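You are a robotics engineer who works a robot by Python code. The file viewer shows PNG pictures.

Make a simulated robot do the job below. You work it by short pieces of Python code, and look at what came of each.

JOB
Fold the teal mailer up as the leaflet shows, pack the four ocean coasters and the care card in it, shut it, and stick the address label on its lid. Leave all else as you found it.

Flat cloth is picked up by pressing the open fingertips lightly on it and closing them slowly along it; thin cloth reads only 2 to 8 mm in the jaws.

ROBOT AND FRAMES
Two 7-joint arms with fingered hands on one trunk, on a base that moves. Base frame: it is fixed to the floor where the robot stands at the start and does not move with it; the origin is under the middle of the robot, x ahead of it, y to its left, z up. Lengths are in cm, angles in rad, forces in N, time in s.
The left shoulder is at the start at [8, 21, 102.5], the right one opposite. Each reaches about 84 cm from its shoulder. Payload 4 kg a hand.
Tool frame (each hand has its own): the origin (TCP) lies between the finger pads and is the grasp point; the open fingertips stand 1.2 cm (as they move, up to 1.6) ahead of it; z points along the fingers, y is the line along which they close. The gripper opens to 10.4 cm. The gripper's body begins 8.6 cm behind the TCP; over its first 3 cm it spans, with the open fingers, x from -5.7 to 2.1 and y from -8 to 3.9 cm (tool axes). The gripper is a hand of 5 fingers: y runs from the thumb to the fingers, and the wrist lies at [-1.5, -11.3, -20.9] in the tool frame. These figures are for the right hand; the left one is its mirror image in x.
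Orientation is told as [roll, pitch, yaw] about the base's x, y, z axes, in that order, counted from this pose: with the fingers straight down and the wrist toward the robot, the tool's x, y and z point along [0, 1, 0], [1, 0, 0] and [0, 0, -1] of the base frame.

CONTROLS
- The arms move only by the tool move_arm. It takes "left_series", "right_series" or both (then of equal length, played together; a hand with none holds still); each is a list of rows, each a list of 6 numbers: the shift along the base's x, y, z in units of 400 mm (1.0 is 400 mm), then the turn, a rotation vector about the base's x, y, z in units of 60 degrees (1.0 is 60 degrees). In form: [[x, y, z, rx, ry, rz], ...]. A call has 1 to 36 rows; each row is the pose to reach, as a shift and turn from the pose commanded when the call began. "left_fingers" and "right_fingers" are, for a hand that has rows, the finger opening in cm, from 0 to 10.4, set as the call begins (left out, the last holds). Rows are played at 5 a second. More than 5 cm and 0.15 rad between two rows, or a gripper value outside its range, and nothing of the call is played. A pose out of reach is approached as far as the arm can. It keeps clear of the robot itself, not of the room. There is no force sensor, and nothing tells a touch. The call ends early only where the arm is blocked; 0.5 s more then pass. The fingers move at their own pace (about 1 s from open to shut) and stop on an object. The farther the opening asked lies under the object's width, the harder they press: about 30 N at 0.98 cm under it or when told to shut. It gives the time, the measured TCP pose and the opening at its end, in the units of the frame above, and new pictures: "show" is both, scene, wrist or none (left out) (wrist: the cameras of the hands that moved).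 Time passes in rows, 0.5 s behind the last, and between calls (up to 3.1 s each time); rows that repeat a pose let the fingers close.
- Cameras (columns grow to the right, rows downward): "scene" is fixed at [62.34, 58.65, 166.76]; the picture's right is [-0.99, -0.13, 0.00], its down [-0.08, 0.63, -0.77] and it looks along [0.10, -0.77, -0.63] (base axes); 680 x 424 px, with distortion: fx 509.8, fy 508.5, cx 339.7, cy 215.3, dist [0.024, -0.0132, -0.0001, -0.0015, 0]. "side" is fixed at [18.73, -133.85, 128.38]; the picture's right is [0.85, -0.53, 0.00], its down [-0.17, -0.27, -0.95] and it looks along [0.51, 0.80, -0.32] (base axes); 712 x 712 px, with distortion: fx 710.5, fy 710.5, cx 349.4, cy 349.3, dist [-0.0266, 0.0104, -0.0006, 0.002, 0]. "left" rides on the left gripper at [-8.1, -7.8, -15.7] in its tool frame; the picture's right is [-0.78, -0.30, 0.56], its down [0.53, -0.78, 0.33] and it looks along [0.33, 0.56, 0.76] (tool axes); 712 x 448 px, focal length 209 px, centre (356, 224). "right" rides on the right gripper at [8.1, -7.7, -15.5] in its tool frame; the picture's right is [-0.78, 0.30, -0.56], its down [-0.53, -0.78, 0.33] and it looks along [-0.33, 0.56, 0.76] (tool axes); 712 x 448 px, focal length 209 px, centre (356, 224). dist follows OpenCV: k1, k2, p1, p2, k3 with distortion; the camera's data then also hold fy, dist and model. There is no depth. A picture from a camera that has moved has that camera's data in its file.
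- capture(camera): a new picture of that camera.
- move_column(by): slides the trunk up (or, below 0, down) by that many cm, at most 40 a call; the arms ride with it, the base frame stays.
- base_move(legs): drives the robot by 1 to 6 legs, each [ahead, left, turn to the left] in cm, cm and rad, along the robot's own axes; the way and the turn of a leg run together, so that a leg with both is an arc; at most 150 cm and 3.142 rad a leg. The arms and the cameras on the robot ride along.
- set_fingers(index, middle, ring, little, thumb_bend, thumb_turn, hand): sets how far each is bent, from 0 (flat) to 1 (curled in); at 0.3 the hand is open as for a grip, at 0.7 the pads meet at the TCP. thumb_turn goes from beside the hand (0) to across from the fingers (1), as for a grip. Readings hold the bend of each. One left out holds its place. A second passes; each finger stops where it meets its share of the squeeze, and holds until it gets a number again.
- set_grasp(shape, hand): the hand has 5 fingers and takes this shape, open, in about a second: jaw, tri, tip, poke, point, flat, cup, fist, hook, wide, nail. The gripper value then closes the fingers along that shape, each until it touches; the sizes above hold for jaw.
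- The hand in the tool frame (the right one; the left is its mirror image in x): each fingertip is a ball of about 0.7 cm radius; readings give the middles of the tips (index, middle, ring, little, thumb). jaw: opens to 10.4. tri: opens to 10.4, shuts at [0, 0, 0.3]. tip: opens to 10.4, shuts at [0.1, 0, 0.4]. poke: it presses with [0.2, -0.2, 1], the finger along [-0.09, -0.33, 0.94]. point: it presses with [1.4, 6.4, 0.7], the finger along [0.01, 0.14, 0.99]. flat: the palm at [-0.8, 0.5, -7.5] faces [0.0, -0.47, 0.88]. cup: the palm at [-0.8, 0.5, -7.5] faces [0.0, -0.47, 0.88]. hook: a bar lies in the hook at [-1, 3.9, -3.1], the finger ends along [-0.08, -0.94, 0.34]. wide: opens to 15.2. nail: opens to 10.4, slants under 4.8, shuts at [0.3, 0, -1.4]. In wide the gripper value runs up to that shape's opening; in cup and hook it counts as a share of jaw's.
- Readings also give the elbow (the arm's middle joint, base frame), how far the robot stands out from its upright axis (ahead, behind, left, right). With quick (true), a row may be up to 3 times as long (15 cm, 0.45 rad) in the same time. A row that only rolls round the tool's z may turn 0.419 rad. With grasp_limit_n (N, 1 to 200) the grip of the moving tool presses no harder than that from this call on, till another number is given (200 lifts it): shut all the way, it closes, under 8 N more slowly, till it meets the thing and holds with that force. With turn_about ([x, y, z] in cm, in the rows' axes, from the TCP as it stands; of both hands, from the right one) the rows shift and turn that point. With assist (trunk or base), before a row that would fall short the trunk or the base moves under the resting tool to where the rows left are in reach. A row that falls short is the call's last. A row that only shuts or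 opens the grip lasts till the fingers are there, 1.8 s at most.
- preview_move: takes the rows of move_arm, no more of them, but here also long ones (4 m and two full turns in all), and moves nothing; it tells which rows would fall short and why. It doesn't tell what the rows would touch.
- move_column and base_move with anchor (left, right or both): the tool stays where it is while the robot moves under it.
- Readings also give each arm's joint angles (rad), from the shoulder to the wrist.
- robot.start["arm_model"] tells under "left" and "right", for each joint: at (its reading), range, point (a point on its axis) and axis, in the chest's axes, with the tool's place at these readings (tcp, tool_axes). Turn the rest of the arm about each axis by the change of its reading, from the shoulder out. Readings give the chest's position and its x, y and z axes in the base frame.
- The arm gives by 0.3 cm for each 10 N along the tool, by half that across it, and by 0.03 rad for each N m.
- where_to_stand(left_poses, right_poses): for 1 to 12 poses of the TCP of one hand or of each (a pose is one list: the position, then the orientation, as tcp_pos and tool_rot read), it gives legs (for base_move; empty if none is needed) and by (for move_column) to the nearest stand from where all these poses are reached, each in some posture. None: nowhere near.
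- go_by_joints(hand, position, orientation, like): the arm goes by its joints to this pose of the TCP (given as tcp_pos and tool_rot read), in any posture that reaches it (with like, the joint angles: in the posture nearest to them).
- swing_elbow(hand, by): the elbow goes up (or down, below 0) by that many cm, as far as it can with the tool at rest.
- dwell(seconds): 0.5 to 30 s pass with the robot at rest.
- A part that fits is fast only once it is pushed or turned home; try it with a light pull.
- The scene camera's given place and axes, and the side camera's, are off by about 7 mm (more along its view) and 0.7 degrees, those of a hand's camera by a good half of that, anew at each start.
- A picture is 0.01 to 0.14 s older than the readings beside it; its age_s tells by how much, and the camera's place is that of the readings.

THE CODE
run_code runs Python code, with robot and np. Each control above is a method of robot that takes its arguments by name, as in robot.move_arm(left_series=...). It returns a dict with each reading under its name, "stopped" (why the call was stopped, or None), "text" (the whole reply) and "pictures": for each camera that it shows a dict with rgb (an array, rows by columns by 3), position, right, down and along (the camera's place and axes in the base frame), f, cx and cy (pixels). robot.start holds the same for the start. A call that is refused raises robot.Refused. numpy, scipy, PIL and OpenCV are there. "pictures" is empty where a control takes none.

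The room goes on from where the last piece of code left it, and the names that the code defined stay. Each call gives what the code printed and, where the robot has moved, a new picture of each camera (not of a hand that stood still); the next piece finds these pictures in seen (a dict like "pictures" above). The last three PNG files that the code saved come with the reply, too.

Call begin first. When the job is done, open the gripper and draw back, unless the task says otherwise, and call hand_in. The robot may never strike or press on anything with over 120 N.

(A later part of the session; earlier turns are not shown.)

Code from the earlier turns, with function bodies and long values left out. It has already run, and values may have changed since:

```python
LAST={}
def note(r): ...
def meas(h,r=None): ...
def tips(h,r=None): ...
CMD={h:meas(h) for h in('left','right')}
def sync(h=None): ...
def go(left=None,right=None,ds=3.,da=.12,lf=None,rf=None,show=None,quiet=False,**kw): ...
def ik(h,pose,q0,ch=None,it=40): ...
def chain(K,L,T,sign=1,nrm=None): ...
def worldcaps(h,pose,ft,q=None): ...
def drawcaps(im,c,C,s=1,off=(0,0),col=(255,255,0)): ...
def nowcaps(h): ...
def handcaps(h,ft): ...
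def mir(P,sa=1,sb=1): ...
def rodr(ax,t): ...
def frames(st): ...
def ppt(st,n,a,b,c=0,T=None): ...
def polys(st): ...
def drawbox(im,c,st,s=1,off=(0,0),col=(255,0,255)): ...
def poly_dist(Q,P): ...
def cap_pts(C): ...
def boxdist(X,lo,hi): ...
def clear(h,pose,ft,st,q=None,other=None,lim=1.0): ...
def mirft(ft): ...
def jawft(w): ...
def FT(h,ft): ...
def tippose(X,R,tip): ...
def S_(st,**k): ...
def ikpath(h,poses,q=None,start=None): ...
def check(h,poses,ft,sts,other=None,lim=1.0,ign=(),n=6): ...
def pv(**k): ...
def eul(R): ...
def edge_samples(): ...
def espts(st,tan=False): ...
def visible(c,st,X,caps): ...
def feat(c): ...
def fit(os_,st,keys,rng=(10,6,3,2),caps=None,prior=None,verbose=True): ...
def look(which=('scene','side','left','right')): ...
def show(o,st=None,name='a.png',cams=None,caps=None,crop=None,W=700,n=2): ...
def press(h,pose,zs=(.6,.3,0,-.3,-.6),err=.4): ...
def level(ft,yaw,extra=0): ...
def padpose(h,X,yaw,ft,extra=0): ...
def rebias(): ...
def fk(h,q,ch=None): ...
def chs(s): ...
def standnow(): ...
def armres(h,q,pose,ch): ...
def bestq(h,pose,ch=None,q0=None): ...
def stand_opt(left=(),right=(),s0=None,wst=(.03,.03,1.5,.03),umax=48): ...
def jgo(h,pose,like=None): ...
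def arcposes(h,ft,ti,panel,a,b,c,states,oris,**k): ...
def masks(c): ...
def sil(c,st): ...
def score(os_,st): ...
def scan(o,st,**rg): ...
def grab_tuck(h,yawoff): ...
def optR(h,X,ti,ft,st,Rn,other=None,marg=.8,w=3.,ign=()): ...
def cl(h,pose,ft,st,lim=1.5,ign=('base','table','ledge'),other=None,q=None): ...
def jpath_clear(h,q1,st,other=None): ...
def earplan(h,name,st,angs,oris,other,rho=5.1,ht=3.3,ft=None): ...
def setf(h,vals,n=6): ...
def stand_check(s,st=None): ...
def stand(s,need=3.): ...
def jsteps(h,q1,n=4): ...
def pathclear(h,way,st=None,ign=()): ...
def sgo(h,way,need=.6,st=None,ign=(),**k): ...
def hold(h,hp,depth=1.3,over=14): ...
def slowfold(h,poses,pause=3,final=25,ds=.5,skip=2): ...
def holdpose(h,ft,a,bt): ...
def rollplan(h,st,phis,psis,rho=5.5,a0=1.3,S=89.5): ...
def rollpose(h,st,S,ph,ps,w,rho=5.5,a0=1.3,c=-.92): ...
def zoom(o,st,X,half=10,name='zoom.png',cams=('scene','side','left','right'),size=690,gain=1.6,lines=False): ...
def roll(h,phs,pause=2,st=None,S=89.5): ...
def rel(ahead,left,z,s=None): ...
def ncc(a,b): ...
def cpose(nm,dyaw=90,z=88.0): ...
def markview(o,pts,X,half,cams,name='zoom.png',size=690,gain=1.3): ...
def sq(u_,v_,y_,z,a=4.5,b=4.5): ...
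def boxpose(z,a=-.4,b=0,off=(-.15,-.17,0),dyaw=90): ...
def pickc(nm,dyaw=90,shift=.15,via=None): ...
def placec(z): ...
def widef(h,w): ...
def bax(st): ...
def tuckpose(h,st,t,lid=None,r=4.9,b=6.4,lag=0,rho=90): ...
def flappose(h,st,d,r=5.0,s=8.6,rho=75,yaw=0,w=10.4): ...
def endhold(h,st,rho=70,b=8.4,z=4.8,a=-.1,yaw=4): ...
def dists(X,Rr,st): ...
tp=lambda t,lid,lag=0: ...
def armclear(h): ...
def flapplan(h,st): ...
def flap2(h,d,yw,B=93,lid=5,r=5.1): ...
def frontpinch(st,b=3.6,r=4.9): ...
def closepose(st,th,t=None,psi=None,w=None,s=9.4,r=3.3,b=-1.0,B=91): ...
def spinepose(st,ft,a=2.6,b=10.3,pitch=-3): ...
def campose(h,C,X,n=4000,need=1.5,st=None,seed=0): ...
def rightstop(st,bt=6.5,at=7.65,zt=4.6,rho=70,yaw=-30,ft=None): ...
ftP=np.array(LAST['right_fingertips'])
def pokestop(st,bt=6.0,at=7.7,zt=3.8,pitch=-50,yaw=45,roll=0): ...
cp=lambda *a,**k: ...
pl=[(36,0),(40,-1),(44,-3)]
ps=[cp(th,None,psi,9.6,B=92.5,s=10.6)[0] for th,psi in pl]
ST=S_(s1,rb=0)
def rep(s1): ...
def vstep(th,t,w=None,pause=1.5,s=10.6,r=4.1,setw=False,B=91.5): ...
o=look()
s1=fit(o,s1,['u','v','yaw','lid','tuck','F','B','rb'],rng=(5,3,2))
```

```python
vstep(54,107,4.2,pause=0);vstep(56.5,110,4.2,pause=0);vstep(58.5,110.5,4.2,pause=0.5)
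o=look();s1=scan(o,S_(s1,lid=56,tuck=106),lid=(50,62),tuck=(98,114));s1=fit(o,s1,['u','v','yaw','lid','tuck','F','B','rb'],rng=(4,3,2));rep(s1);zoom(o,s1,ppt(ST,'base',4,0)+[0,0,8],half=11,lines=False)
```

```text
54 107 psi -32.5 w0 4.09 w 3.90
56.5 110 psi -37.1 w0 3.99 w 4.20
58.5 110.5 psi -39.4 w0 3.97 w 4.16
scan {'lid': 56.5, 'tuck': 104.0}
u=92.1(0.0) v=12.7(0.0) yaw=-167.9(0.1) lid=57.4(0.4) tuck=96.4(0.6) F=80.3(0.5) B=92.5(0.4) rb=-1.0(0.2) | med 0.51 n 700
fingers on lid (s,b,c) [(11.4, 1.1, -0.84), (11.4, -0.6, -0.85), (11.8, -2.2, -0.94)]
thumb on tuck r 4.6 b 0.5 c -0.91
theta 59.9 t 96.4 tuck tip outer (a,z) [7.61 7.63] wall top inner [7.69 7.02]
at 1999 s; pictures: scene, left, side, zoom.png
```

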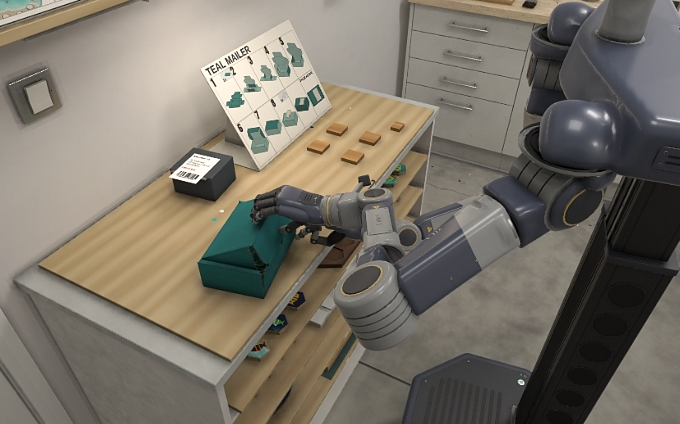

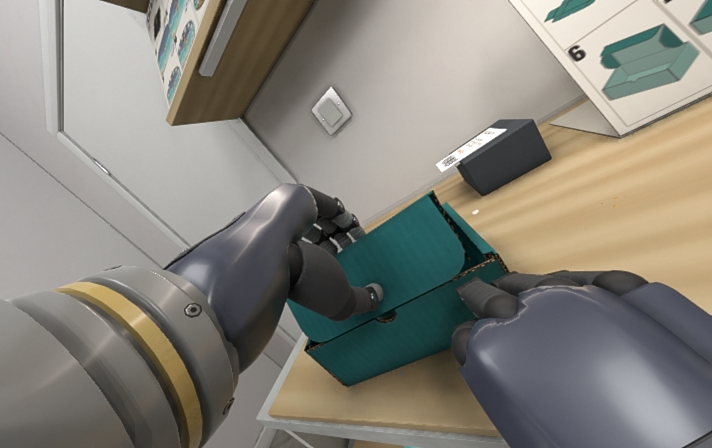

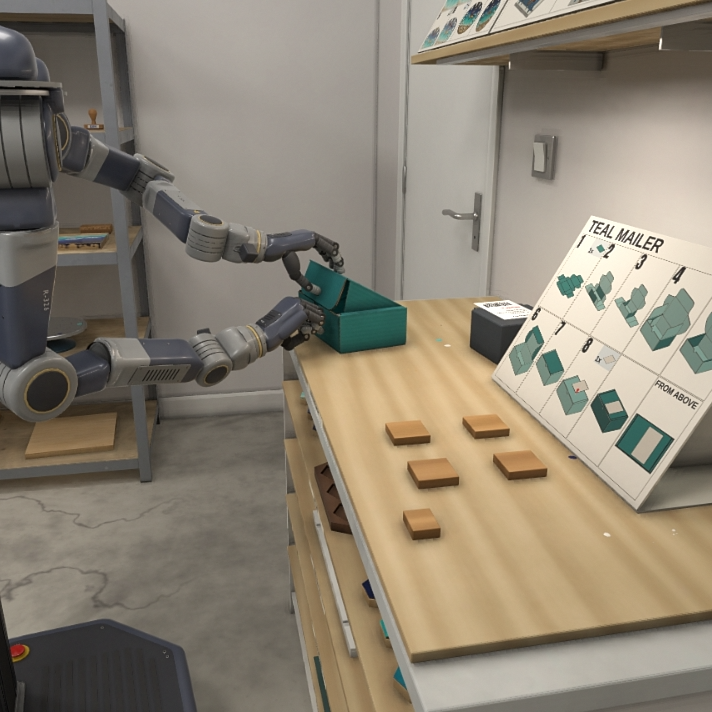

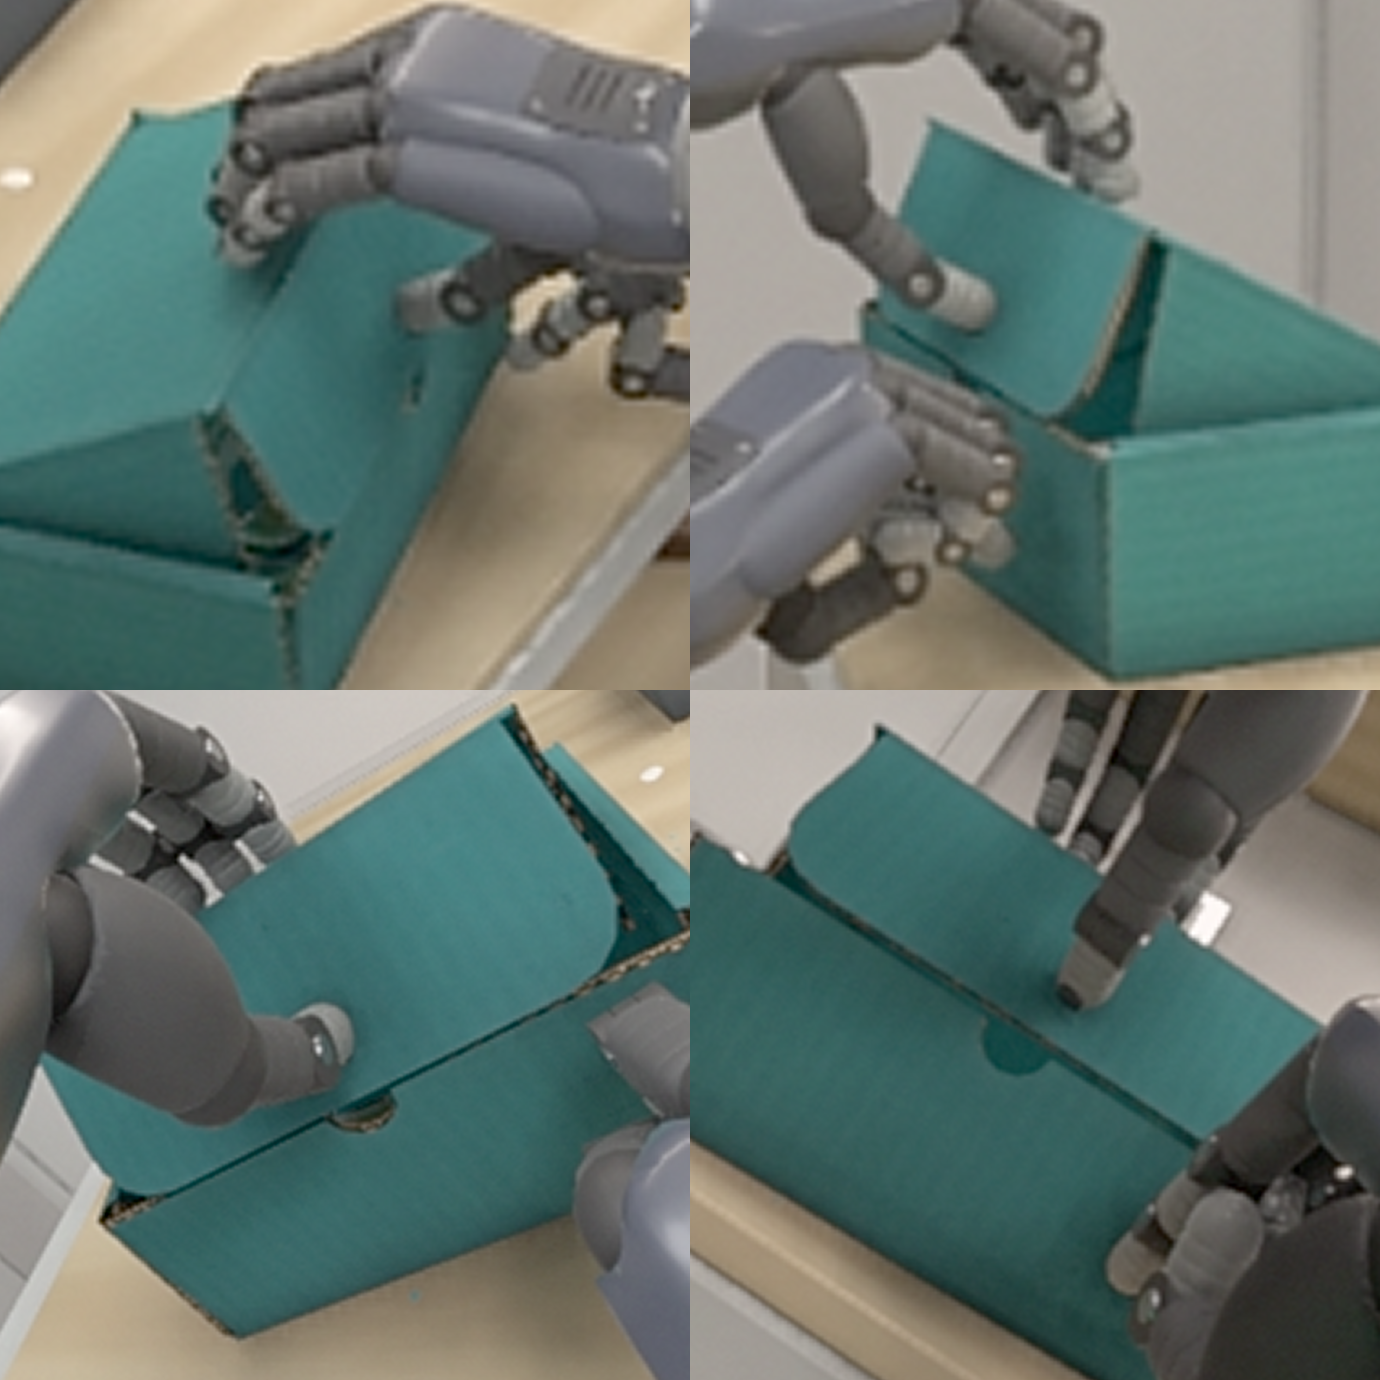

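```python
s1=fit(o,S_(s1,F=88,tuck=99,rb=0),['u','v','yaw','lid','tuck','B'],rng=(3,2));rep(s1)
ST=s1;bx=bax(ST);fa=frames(ST)['base'][0][:,0];yb=ST['yaw']+180
Y,Ry,_=cap_pts(nowcaps('left'))
res=[]
for bt in (4,6):
 for ro in (-30,-15,0,15,30):
  for yw in (45,60,75,90,105):
   for pt in (-30,-15,0,15):
    h=pokestop(ST,yaw=yw,pitch=pt,roll=ro,bt=bt,zt=5.4,at=-7.6)
    X,Rr,N=cap_pts(worldcaps('right',h,ftP));D=dists(X,Rr,ST)
    m=~np.isin(N,['t0','m0'])
    dbox=min(D[k][m].min() for k in('B','Sp','lid','dp'));d0=min(D[k][N=='m0'].min() for k in('B','lid'))
    do=((np.linalg.norm(X[:,None]-Y,axis=2)-Ry).min(1)-Rr).min()
    res.append((round(float(min(dbox/1.5,do/4.5,(d0+.3)/.5)),2),bt,ro,pt,yw,round(float(dbox),1),round(float(d0),1),round(float(do),1)))
res=sorted(res)[::-1]
for r_ in [x for x in res if x[0]>.8][:40]:
    h=pokestop(ST,yaw=r_[4],pitch=r_[3],roll=r_[2],bt=r_[1],zt=5.4,at=-7.6);b_=bestq('right',h,chs(standnow()));print(r_,b_[0].round(2),np.round(b_[1:],1) if np.ndim(b_[1])==0 else '')
```

```text
u=92.1(0.0) v=12.8(0.0) yaw=-167.4(0.1) lid=57.6(0.4) tuck=96.6(0.5) B=91.8(0.3) | med 0.48 n 719
fingers on lid (s,b,c) [(11.3, 1.1, -0.84), (11.3, -0.6, -0.87), (11.7, -2.2, -0.96)]
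thumb on tuck r 4.6 b 0.5 c -0.91
theta 59.4 t 96.6 tuck tip outer (a,z) [7.5  7.74] wall top inner [6.75 7.1 ]
(1.38, 6, 30, -30, 105, 2.1, 0.5, 11.7) [-0.19  1.32 -0.89 -0.05  1.96 -1.37 -1.71] [1173.6]
(1.38, 4, 30, -30, 105, 2.1, 0.5, 11.2) [-0.22  1.32 -0.91 -0.05  2.   -1.34 -1.7 ] [1191.7]
(1.22, 6, 30, 0, 90, 1.8, 0.6, 11.7) [-0.26  1.38 -0.74 -0.04  1.49 -1.22 -1.32] [715.2]
(1.22, 4, 30, 0, 90, 1.8, 0.6, 11.4) [-0.29  1.38 -0.74 -0.04  1.5  -1.19 -1.31] [740.7]
(1.21, 6, 30, 15, 75, 1.8, 0.9, 12.4) [-0.29  1.39 -0.79 -0.03  1.38 -1.15 -0.96] [580.3]
(1.21, 4, 30, 15, 75, 1.8, 0.9, 11.6) [-0.32  1.39 -0.8  -0.03  1.39 -1.13 -0.94] [608.]
(1.16, 6, 30, -15, 105, 1.7, 0.4, 11.3) [-0.24  1.36 -1.02 -0.05  1.89 -1.33 -1.62] [1037.1]
(1.16, 4, 30, -15, 105, 1.7, 0.4, 11.0) [-0.27  1.36 -1.01 -0.05  1.89 -1.3  -1.61] [1062.2]
(1.07, 6, 30, 15, 90, 1.6, 0.6, 11.8) [-0.32  1.41 -1.02 -0.04  1.55 -1.21 -1.18] [753.8]
(1.07, 4, 30, 15, 90, 1.6, 0.6, 11.7) [-0.35  1.41 -1.02 -0.04  1.56 -1.19 -1.16] [788.3]
(1.07, 4, 15, -30, 105, 1.6, 0.3, 10.5) [-0.21  1.31 -0.87 -0.04  1.98 -1.29 -1.83] [768.7]
(1.06, 4, 30, -15, 90, 1.6, 0.6, 11.3) [-0.23  1.33 -0.76 -0.04  1.74 -1.22 -1.45] [747.1]
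(1.02, 6, 30, -15, 90, 1.5, 0.6, 11.7) [-0.21  1.33 -0.99 -0.04  1.96 -1.25 -1.47] [728.8]
(1.0, 4, 30, -30, 90, 1.5, 0.6, 11.4) [-0.19  1.28 -0.88 -0.04  2.08 -1.26 -1.59] [807.5]
(0.98, 6, 30, 15, 60, 1.5, 1.2, 12.1) [-0.27  1.37 -0.85 -0.01  1.46 -1.09 -0.75] [407.6]
(0.98, 6, 15, 15, 75, 1.5, 0.7, 9.5) [-0.33  1.4  -1.18 -0.01  1.65 -1.09 -1.05] [343.6]
(0.98, 4, 30, 15, 60, 1.5, 1.2, 11.2) [-0.3   1.37 -0.86 -0.02  1.48 -1.06 -0.73] [429.4]
(0.98, 4, 15, 15, 75, 1.5, 0.7, 8.6) [-0.36  1.4  -1.24 -0.01  1.71 -1.06 -1.03] [369.5]
(0.93, 6, 15, -30, 105, 1.4, 0.3, 11.1) [-0.18  1.31 -0.9  -0.04  2.   -1.32 -1.84] [753.7]
(0.91, 6, 15, -15, 105, 1.4, 0.2, 10.5) [-0.23  1.35 -1.   -0.03  1.88 -1.28 -1.75] [640.1]
(0.91, 4, 15, -15, 105, 1.4, 0.2, 10.0) [-0.26  1.35 -1.   -0.04  1.9  -1.25 -1.74] [661.]
(0.87, 6, 30, 0, 75, 1.3, 0.9, 12.3) [-0.24  1.35 -1.2  -0.02  2.01 -1.15 -1.14] [487.2]
(0.87, 4, 30, 0, 75, 1.3, 0.9, 11.9) [-0.26  1.35 -0.99 -0.03  1.81 -1.12 -1.12] [506.5]
(0.86, 6, 30, 0, 105, 1.3, 0.4, 11.1) [-0.29  1.4  -0.8  -0.05  1.46 -1.29 -1.52] [947.7]
(0.86, 4, 30, 0, 105, 1.3, 0.4, 10.9) [-0.32  1.4  -0.98 -0.05  1.66 -1.27 -1.5 ] [980.9]
(0.85, 6, 30, -30, 90, 1.3, 0.6, 11.9) [-0.17  1.28 -0.93 -0.04  2.11 -1.29 -1.6 ] [794.9]
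(0.85, 6, 15, 15, 60, 1.3, 1.0, 8.7) [-0.31  1.39 -1.18  0.01  1.64 -1.03 -0.8 ] [246.7]
(0.85, 6, 15, 0, 90, 1.3, 0.4, 10.2) [-0.27  1.37 -1.09 -0.01  1.79 -1.16 -1.44] [402.4]
(0.85, 4, 15, 15, 60, 1.3, 1.0, 7.7) [-0.34  1.39 -1.09  0.01  1.55 -1.   -0.78] [268.2]
(0.85, 4, 15, 0, 90, 1.3, 0.4, 9.6) [-0.3   1.37 -1.16 -0.02  1.87 -1.13 -1.42] [424.4]
at 1999 s; pictures: none, as the robot has not moved
```

```python
cands=[(4,30,15,60),(4,15,15,60),(4,30,0,75),(4,30,-15,90)]
LPs=[CMD['left'],cp(66,108,B=91.5,s=11.2,r=4.4)[0],cp(90,None,-20,9)[0]]
for bt,ro,pt,yw in cands[:3]:
    h=pokestop(ST,yaw=yw,pitch=pt,roll=ro,bt=bt,zt=5.4,at=-7.6)
    print(bt,ro,pt,yw);s,qs=stand_opt(left=LPs,right=[h],s0=[38,-5,.6,122])
```

```text
4 30 15 60
stand 41.7 -12.7 45.0 119.8 cost 0.8
  left [ 0.2   0.95 -1.57  1.77 -0.25 -1.    1.27] 0.2
  left [ 0.25  0.89 -1.77  1.68 -0.75 -0.97  1.66] 0.3
  left [ 0.17  0.98 -1.53  1.77  0.15 -1.17  1.09] 0.2
  right [ 0.7   1.22 -1.12  0.79  1.59 -1.44 -0.27] 0.1
4 15 15 60
stand 39.7 -12.1 42.4 120.2 cost 0.8
  left [ 0.19  0.96 -1.56  1.72 -0.26 -1.01  1.3 ] 0.2
  left [ 0.23  0.89 -1.75  1.64 -0.75 -0.98  1.68] 0.2
  left [ 0.16  0.99 -1.52  1.72  0.14 -1.17  1.12] 0.2
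  right [ 0.63  1.25 -1.14  0.87  1.4  -1.38 -0.29] 0.1
4 30 0 75
stand 42.5 -13.7 46.4 118.6 cost 0.9
  left [ 0.22  0.96 -1.55  1.8  -0.2  -0.99  1.23] 0.2
  left [ 0.27  0.9  -1.76  1.72 -0.72 -0.94  1.63] 0.3
  left [ 0.19  1.   -1.51  1.79  0.19 -1.17  1.06] 0.2
  right [ 0.74  1.19 -1.08  0.77  1.76 -1.46 -0.65] 0.1
at 1999 s; pictures: none, as the robot has not moved
```

```python
vstep(55,93,4.2,pause=0,s=11.3,r=4.6);vstep(50,86,4.2,pause=0,s=11.3,r=4.6)
p,R=CMD['left']
go(left=[(p+[0,0,1.5]+fa*.3,R),(p+[0,0,5],R),(p+[0,0,12]-bx*4,R)],ds=.8)
p,R=CMD['right']
go(right=[(p+fa*3+[0,0,.5],R),(p+fa*6+bx*8+[0,0,5],R),(p+fa*5+bx*18+[0,0,14],R)],ds=2)
o=look();s1=scan(o,S_(ST,lid=45,tuck=80),lid=(35,58),tuck=(70,95));s1=fit(o,s1,['u','v','yaw','lid','tuck','F','B'],rng=(4,3,2));zoom(o,s1,ppt(ST,'base',1,0)+[0,0,8],half=14,lines=False)
```

```text
55 93 psi -32.5 w0 4.62 w 4.30
50 86 psi -22.2 w0 4.76 w 4.39
left tcp [ 87.29  15.31 112.42] err [ 0.21  0.07 -0.05] rot err 0.2 w 4.42 q [0.827, 1.614, -1.494, 1.894, 0.66, -1.239, 1.292]
right tcp [ 83.52 -13.81 103.86] err [ 0.03 -0.06  0.02] rot err 0.2 w 0.01 q [1.56, 0.695, -2.204, 2.004, -1.419, -0.49, 1.925]
scan {'lid': 39.8, 'tuck': 80.4}
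u=92.1(0.0) v=12.9(0.0) yaw=-167.2(0.1) lid=42.3(0.4) tuck=76.0(0.5) F=89.0(0.2) B=90.4(0.3) | med 0.51 n 1020
at 2010 s; pictures: scene, right, left, side, zoom.png
```

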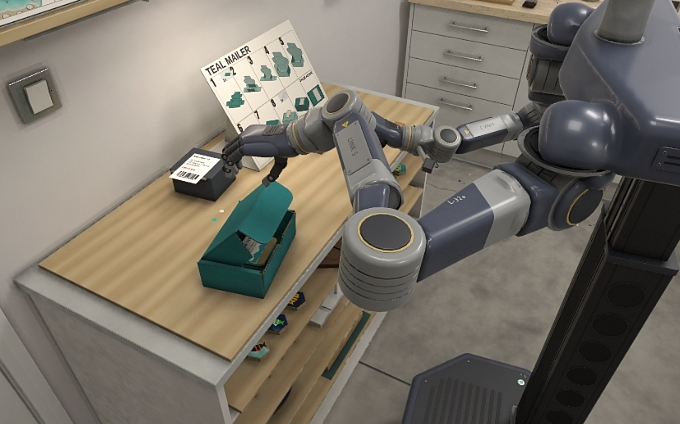

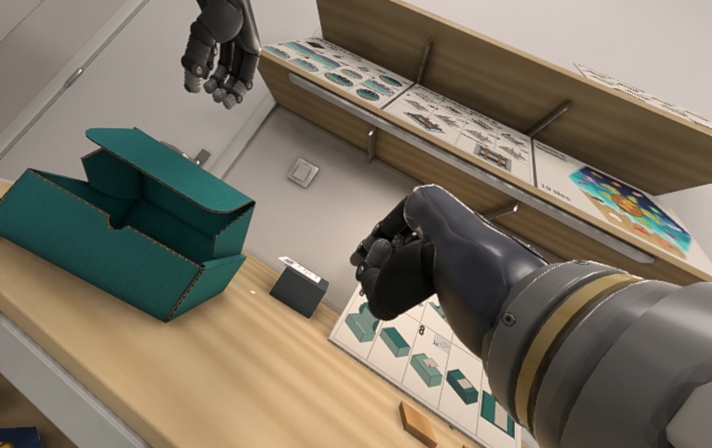

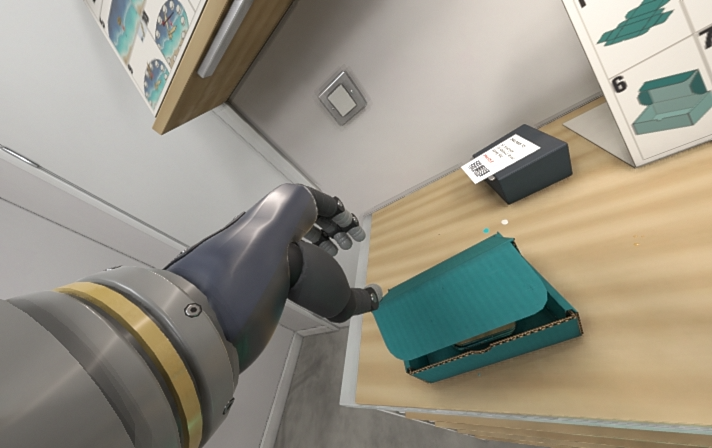

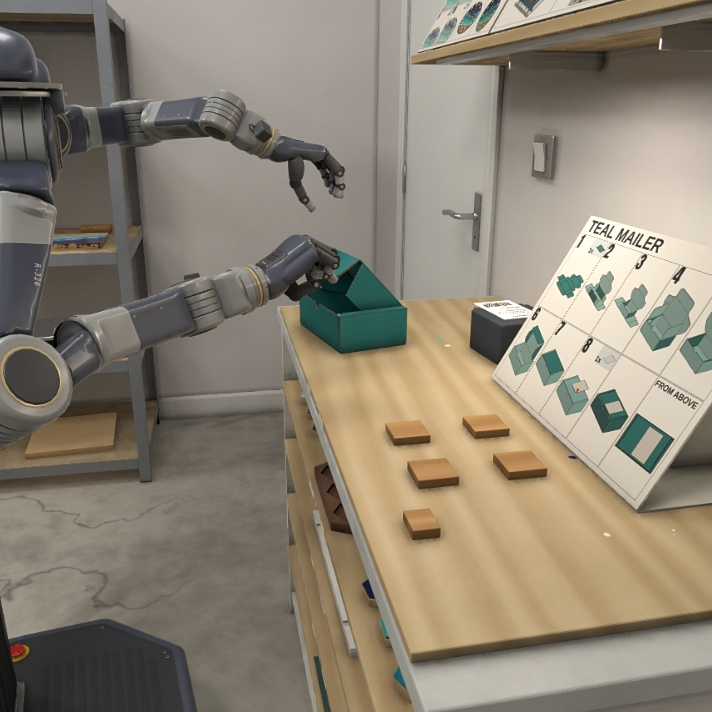

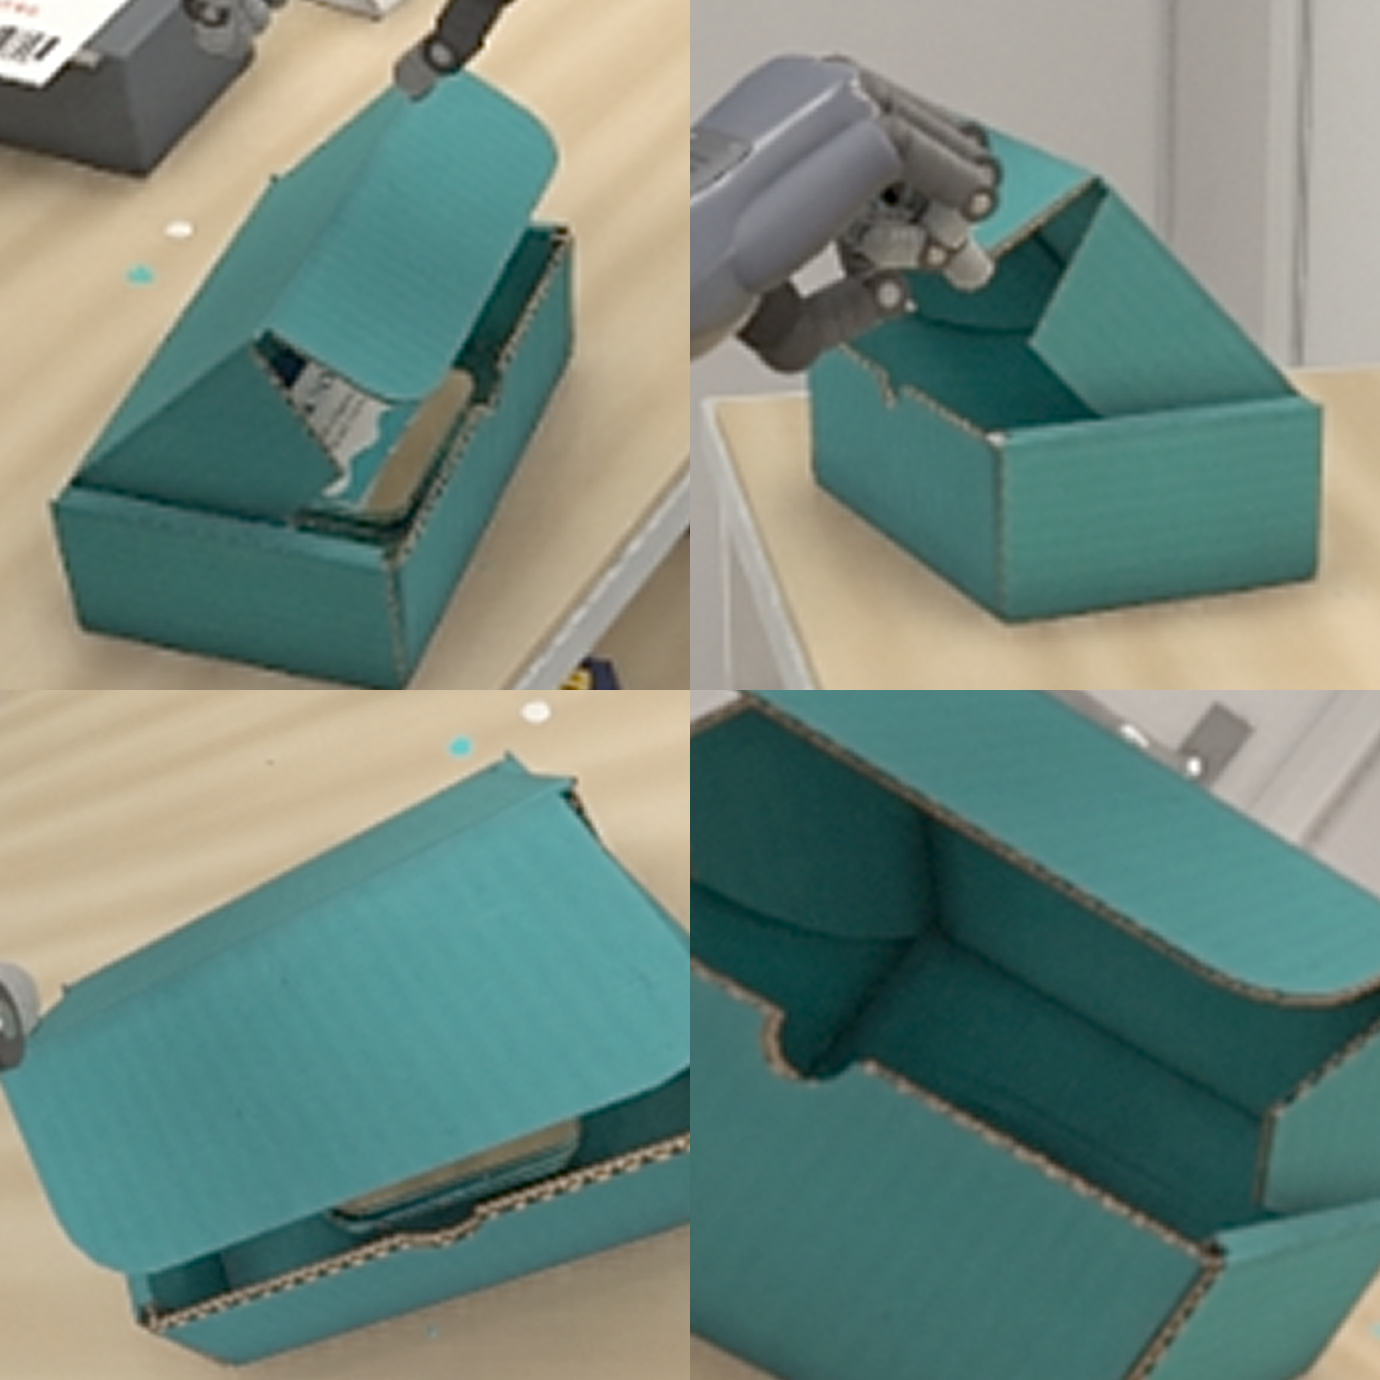

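```python
ST=s1;bx=bax(ST);fa=frames(ST)['base'][0][:,0];yb=ST['yaw']+180
hB=pokestop(ST,yaw=60,pitch=12,roll=28,bt=4,zt=5.4,at=-7.6)
print(cl('right',hB,ftP,S_(ST,lid=45),lim=2))
LPs=[cp(44,80,B=91,s=10.8,r=4.2)[0],cp(60,108,B=91,s=10.8,r=4.2)[0],cp(67,106,B=91,s=10.8,r=4.2)[0],cp(90,None,-20,9)[0]]
s,qs=stand_opt(left=LPs,right=[hB],s0=[40,-10,.7,121])
sn=standnow();dth=s[2]-sn[2]
def pre(pose):  # pose after the base move -> pose before it
    Rz=rodr((0,0,1),-dth);p=Rz@(pose[0]-np.array([s[0],s[1],s[3]]))+np.array([sn[0],sn[1],sn[3]]);return (p,Rz@pose[1])
tR=pre((hB[0]+bx*12+fa*6+[0,0,18],hB[1]));print(tR[0],eul(tR[1]))
way=[(CMD['right'][0]+[0,-8,6],CMD['right'][1]),tR]
print(pathclear('right',way,ST));pv(right=way)
```

```text
t0/B:0.1 m0/B:1.0 m4/lid:1.2 t0/lid:1.2 m4/B:1.2 m0/lid:1.3 t4/lid:1.3 t4/B:1.4
stand 43.6 -19.7 48.1 118.1 cost 0.8
  left [ 0.05  1.38 -1.23  1.4   0.85 -1.26  0.67] 0.1
  left [ 0.35  0.94 -1.53  1.75 -0.18 -0.8   1.16] 0.2
  left [ 0.41  0.92 -1.66  1.74 -0.47 -0.74  1.42] 0.2
  left [ 0.33  0.99 -1.48  1.79  0.3  -1.05  0.88] 0.2
  right [ 0.65  1.23 -1.1   0.83  1.55 -1.37 -0.18] 0.1
[ 85.01 -31.23 116.28] [28. 12. 33.]
(16.1, 'p4', 'table', '1/17')
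right hand would fall short: row 2 (row 2: the arm would meet the robot's body; short by 7.4 cm and 0.89 rad; another posture of the arm reaches the last pose; with assist the robot looks for a place from which the rows are in reach)
at 2010 s; pictures: scene, side
```

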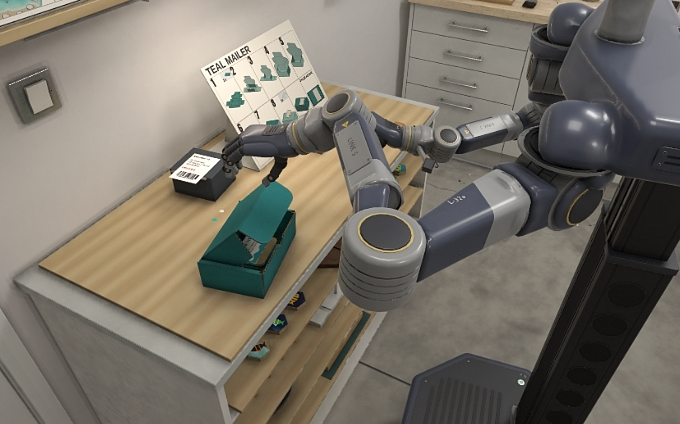

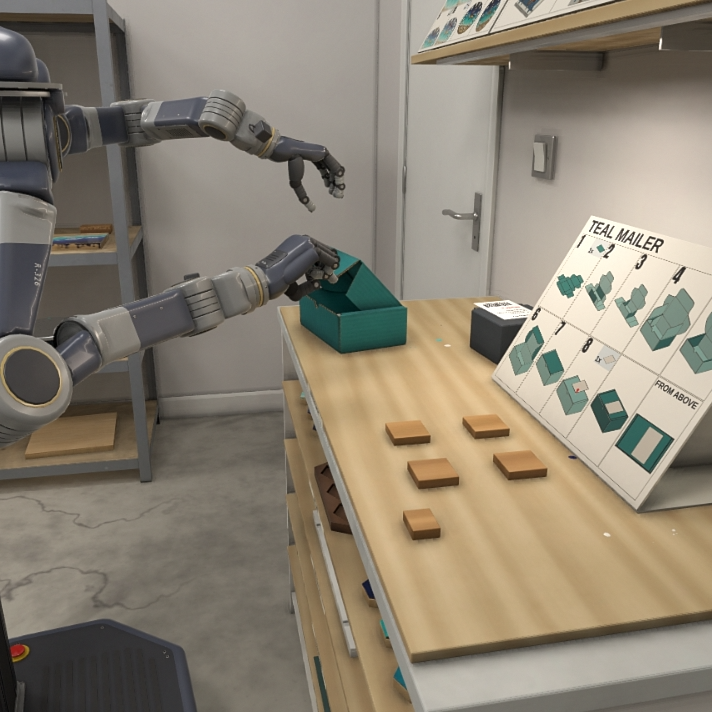

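```python
print(LAST['right_joint angles'])
tR=pre((hB[0]+bx*10+fa*4+[0,0,13],hB[1]));print(tR[0],bestq('right',tR,chs(standnow())))
```

```text
[1.56, 0.695, -2.204, 2.004, -1.419, -0.49, 1.925]
[ 87.69 -30.34 111.28] (array([ 0.97,  1.37, -1.01,  1.22,  1.68, -1.64,  0.02]), np.float64(0.04684803797038528))
at 2010 s; pictures: none, as the robot has not moved
```

```python
q1=bestq('right',tR,chs(standnow()))[0];q0=np.array(LAST['right_joint angles'])
Y,Ry,_=cap_pts(nowcaps('left'))
worst=[]
for t in np.linspace(0,1,13):
    q=q0+(q1-q0)*t;p,R,_,_=fk('right',q)
    c=clear('right',(p,R),ftP,ST,q,nowcaps('left'),15);print(p.round(0),c[:2]);worst.append(c[0][0] if c else 15)
```

```text
[ 83. -14. 104.] []
[ 88. -20. 101.] [(12.87, 'p4', 'table'), (13.27, 'm4', 'table')]
[ 91. -26.  99.] [(10.63, 'p4', 'items'), (11.03, 'm4', 'items')]
[ 93. -32.  97.] [(9.03, 'p4', 'items'), (9.16, 't0', 'items')]
[ 94. -38.  96.] [(7.6, 't0', 'items'), (8.41, 'p4', 'items')]
[ 95. -42.  95.] [(6.44, 't0', 'items'), (7.68, 'm0', 'items')]
[ 94. -45.  94.] [(5.78, 't0', 'items'), (6.92, 'm0', 'items')]
[ 94. -45.  94.] [(5.77, 't0', 'items'), (6.79, 'm0', 'items')]
[ 93. -44.  95.] [(6.67, 't0', 'items'), (7.53, 'm0', 'items')]
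[ 92. -42.  97.] [(8.72, 't0', 'items'), (9.43, 'm0', 'items')]
[ 91. -38. 100.] [(12.12, 't0', 'items'), (12.72, 'm0', 'items')]
[ 89. -34. 105.] [(13.78, 'palm', 'leaf'), (14.02, 'p1', 'leaf')]
[ 88. -30. 111.] []
at 2010 s; pictures: none, as the robot has not moved
```

```python
p,R=CMD['right'];go(right=(p+[0,-3,4],R),quiet=True)
jsteps('right',q1,6);sync()
print(stand_check(s))
stand(s)
print(meas('left')[0],meas('right')[0])
o=look();s1=fit(o,ST,['u','v','yaw','lid','tuck','F','B'],rng=(5,3,2))
```

```text
[ 90.71 -27.71 103.51] right None [-0.02  0.01 -0.04] [1.513, 0.883, -1.932, 1.977, -0.723, -0.623, 1.504]
[ 94.42 -37.87  99.87] right None [ 0.14 -0.1  -0.03] [1.388, 1.042, -1.787, 1.827, -0.253, -0.846, 1.292]
[ 94.8  -43.74  97.57] right None [ 0.09  0.06 -0.08] [1.286, 1.04, -1.518, 1.681, 0.222, -1.052, 0.864]
[ 93.24 -43.44  97.68] right None [-0.09  0.09 -0.04] [1.183, 1.171, -1.375, 1.536, 0.703, -1.248, 0.62]
[ 91.03 -37.75 102.  ] right None [-0.09 -0.14 -0.03] [1.075, 1.267, -1.187, 1.386, 1.183, -1.454, 0.328]
[ 87.73 -30.43 111.28] right None [ 0.05 -0.05  0.05] [0.974, 1.379, -1.021, 1.227, 1.691, -1.641, 0.023]
(0.6, 'right', 'fore', 'shelf')
sweep (0.6, 'right', 'fore', 'shelf')
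Traceback (most recent call last):
  File "code179", line 4, in <module>
    stand(s)
    ~~~~~^^^
  File "code56", line 26, in stand
    if c[0]<need: raise RuntimeError('sweep')
                  ^^^^^^^^^^^^^^^^^^^^^^^^^^^
RuntimeError: sweep
at 2019 s; pictures: scene, right, side
```

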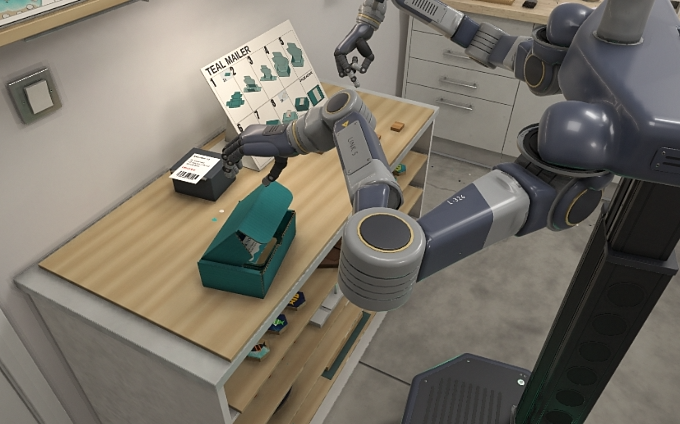

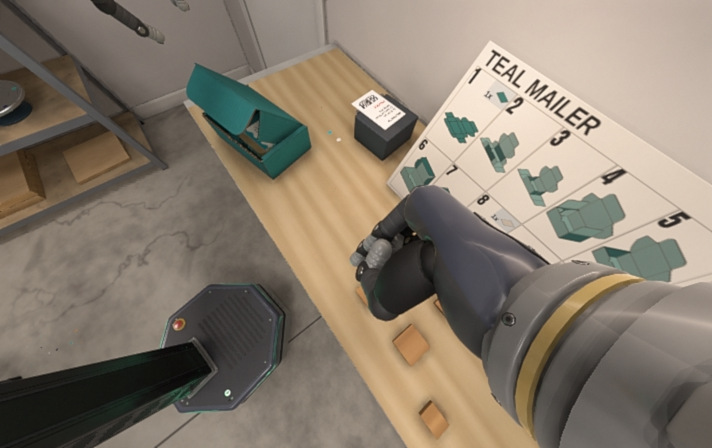

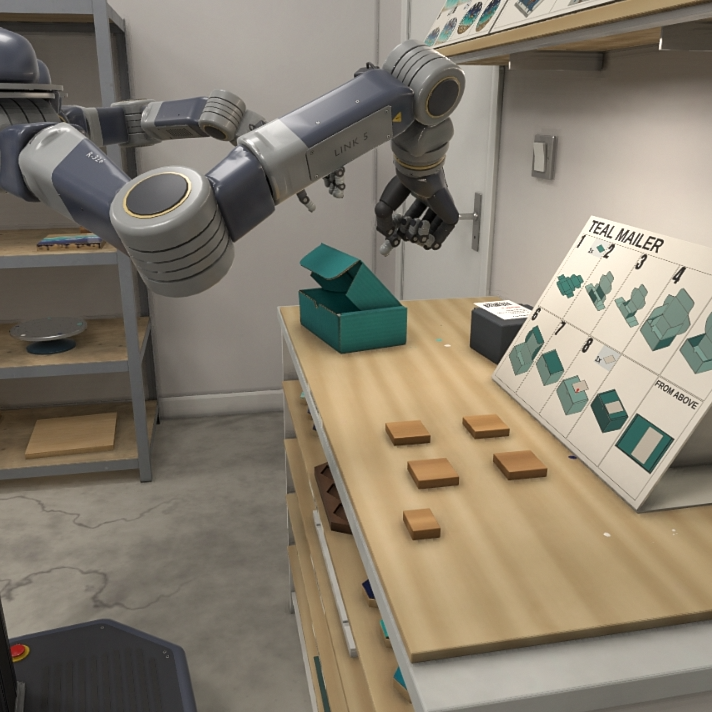

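```python
p,R=CMD['left'];sgo('left',[(p+[-2,0,8],R)],st=ST)
note(robot.move_column(by=float(s[3]-standnow()[3])));sync()
p,R=CMD['right'];print(p,meas('left')[0])
print(stand_check(s))
stand(s)
print(meas('left')[0],meas('right')[0])
o=look();s1=fit(o,ST,['u','v','yaw','lid','tuck','F','B'],rng=(5,3,2))
```

```text
[ 87.82 -30.47 104.59] [ 85.26  15.19 113.68]
(-1.3, 'right', 'palm', 'leaf')
sweep (-1.3, 'right', 'palm', 'leaf')
Traceback (most recent call last):
  File "code180", line 5, in <module>
    stand(s)
    ~~~~~^^^
  File "code56", line 26, in stand
    if c[0]<need: raise RuntimeError('sweep')
                  ^^^^^^^^^^^^^^^^^^^^^^^^^^^
RuntimeError: sweep
at 2022 s; pictures: scene, right, left, side
```

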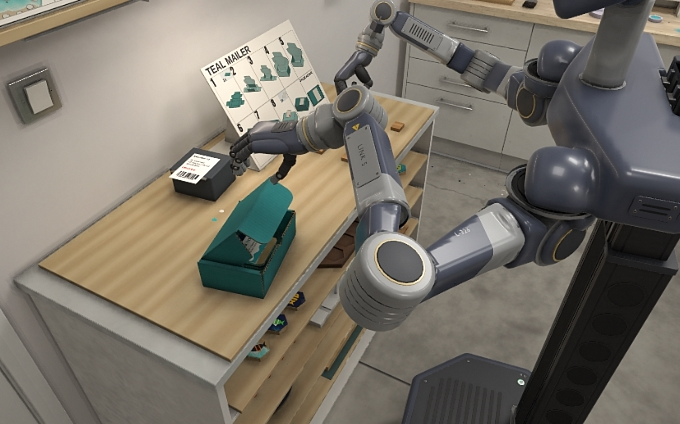

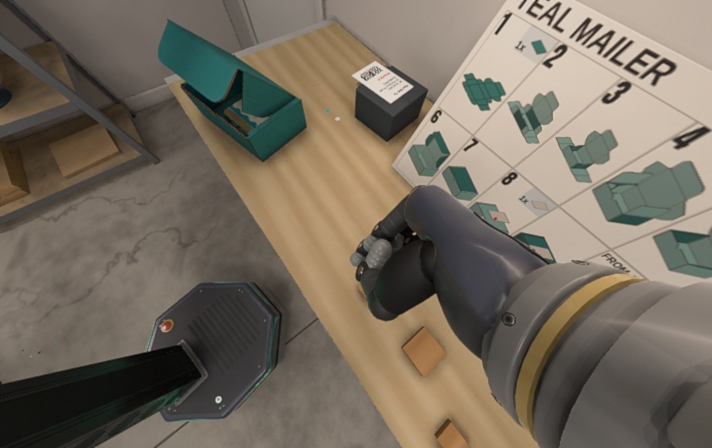

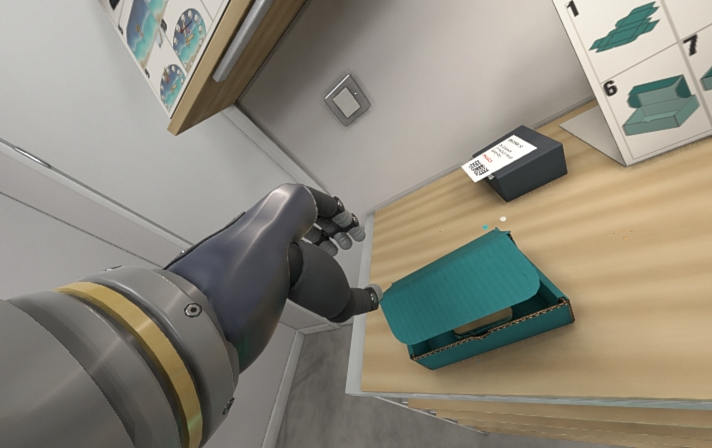

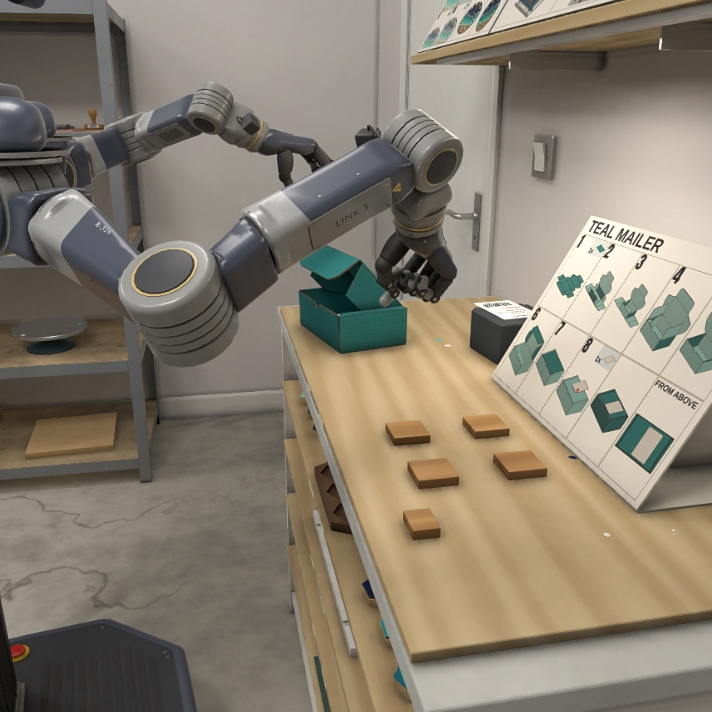

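```python
p,R=CMD['right'];sgo('right',[(p+[-10,0,0],R)],st=ST,quiet=False)
print(stand_check(s))
stand(s)
print(meas('left')[0],meas('right')[0])
o=look();s1=fit(o,ST,['u','v','yaw','lid','tuck','F','B'],rng=(5,3,2))
```

```text
right tcp [ 77.71 -30.31 104.44] err [-0.11  0.17 -0.15] rot err 0.0 w 0.01 q [1.222, 1.255, -1.005, 1.667, 1.721, -1.696, 0.208]
(7.9, 'right', 'p1', 'lid')
sweep (7.9, 'right', 'p1', 'lid')
stand now [ 43.25 -19.51] 48.3 118.0
[ 67.44  33.92 113.58] [ 90.86  -5.99 104.35]
u=92.0(0.0) v=13.1(0.0) yaw=-167.2(0.1) lid=42.0(0.4) tuck=75.1(0.7) F=89.0(0.4) B=90.5(0.3) | med 0.30 n 647
at 2027 s; pictures: scene, right, left, side
```

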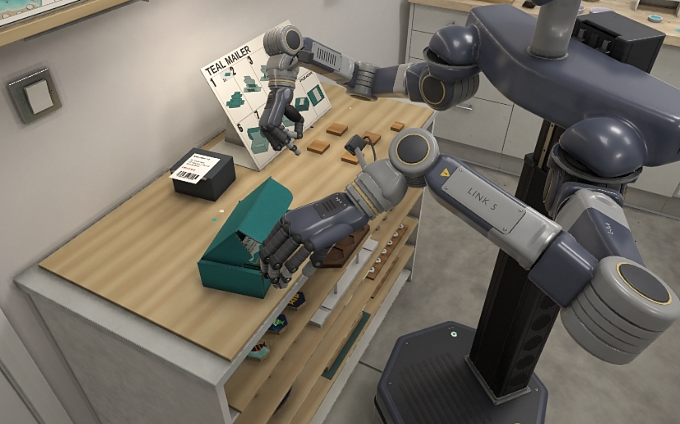

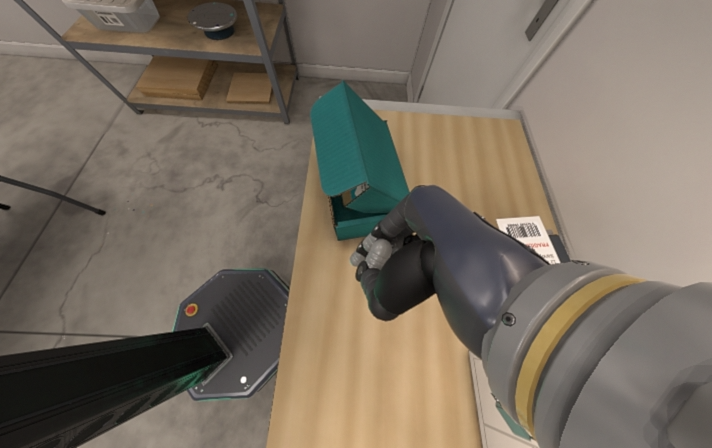

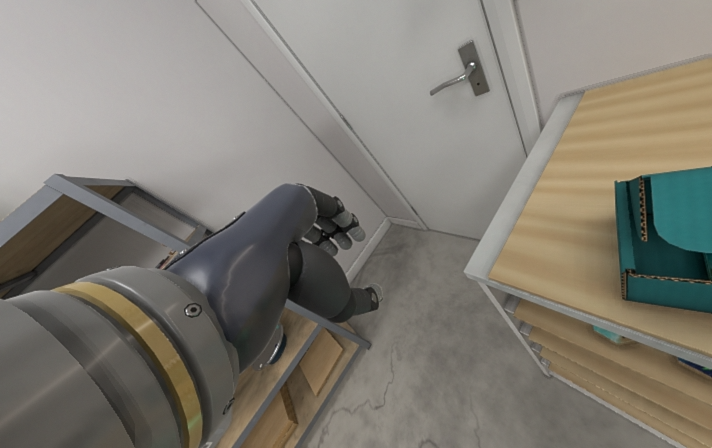

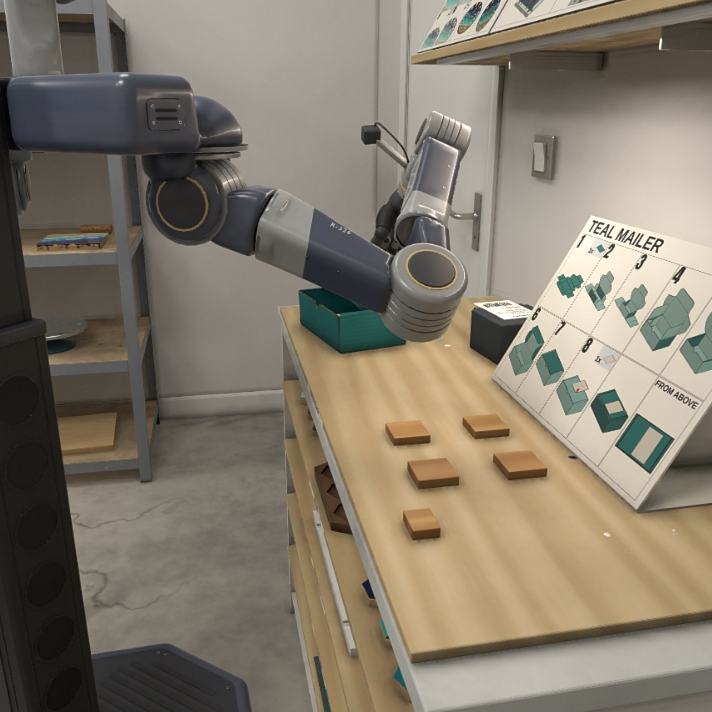

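```python
ST=s1;bx=bax(ST);fa=frames(ST)['base'][0][:,0];yb=ST['yaw']+180
hB=pokestop(ST,yaw=60,pitch=12,roll=28,bt=4,zt=5.2,at=-7.65)
way=[(hB[0]-fa*1.5+bx*9+[0,0,11],hB[1]),(hB[0]-fa*1.5+[0,0,6],hB[1]),(hB[0]-fa*.7,hB[1])]
print(pathclear('right',way,ST));pv(right=way)
sgo('right',way,st=ST,quiet=False,ds=2);print(armclear('right'))
pL=cp(42,77,B=90.5,s=10.8,r=4.3);print(pL[2:])
way=[(pL[0][0]+[0,0,9]-bx*5,pL[0][1]),(pL[0][0]+[0,0,3],pL[0][1])]
print(pathclear('left',way,ST));pv(left=way)
sgo('left',way,st=ST,quiet=False,ds=2.5,lf=4.8);print(armclear('left'))
o=look();s1=fit(o,ST,['u','v','yaw','lid','tuck','F','B'],rng=(4,3,2));zoom(o,s1,ppt(ST,'base',-1,2)+[0,0,8],half=14,lines=False)
Rb,tb=frames(s1)['base'];print(((tips('right')-tb)@Rb).round(1))
```

```text
(0.9, 't0', 'B', '18/18')
every row is in reach
right tcp [101.33  10.91  91.48] err [ 0.03 -0.06  0.11] rot err 0.3 w 0.01 q [0.641, 1.26, -1.1, 0.784, 1.571, -1.377, -0.206]
[(5.33, 'fore', 'leaf')]
(np.float64(-2.856857161004234), np.float64(4.927381302887017))
(2.0, 't0', 'lid', '18/18')
every row is in reach
left tcp [ 89.    11.93 104.9 ] err [-0.02  0.03 -0.17] rot err 0.4 w 4.78 q [0.031, 1.667, -1.421, 1.297, 1.183, -1.194, 0.709]
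[]
u=92.0(0.0) v=12.7(0.0) yaw=-167.5(0.1) lid=43.6(0.2) tuck=74.3(0.2) F=89.0(0.4) B=89.6(0.2) | med 0.43 n 836
[[ -8.4   3.6   5.1]
 [-11.6   4.8   9.2]
 [-13.    6.    9. ]
 [-14.1   6.7   9. ]
 [-10.2   3.9   9.2]]
at 2035 s; pictures: scene, right, left, side, zoom.png
```

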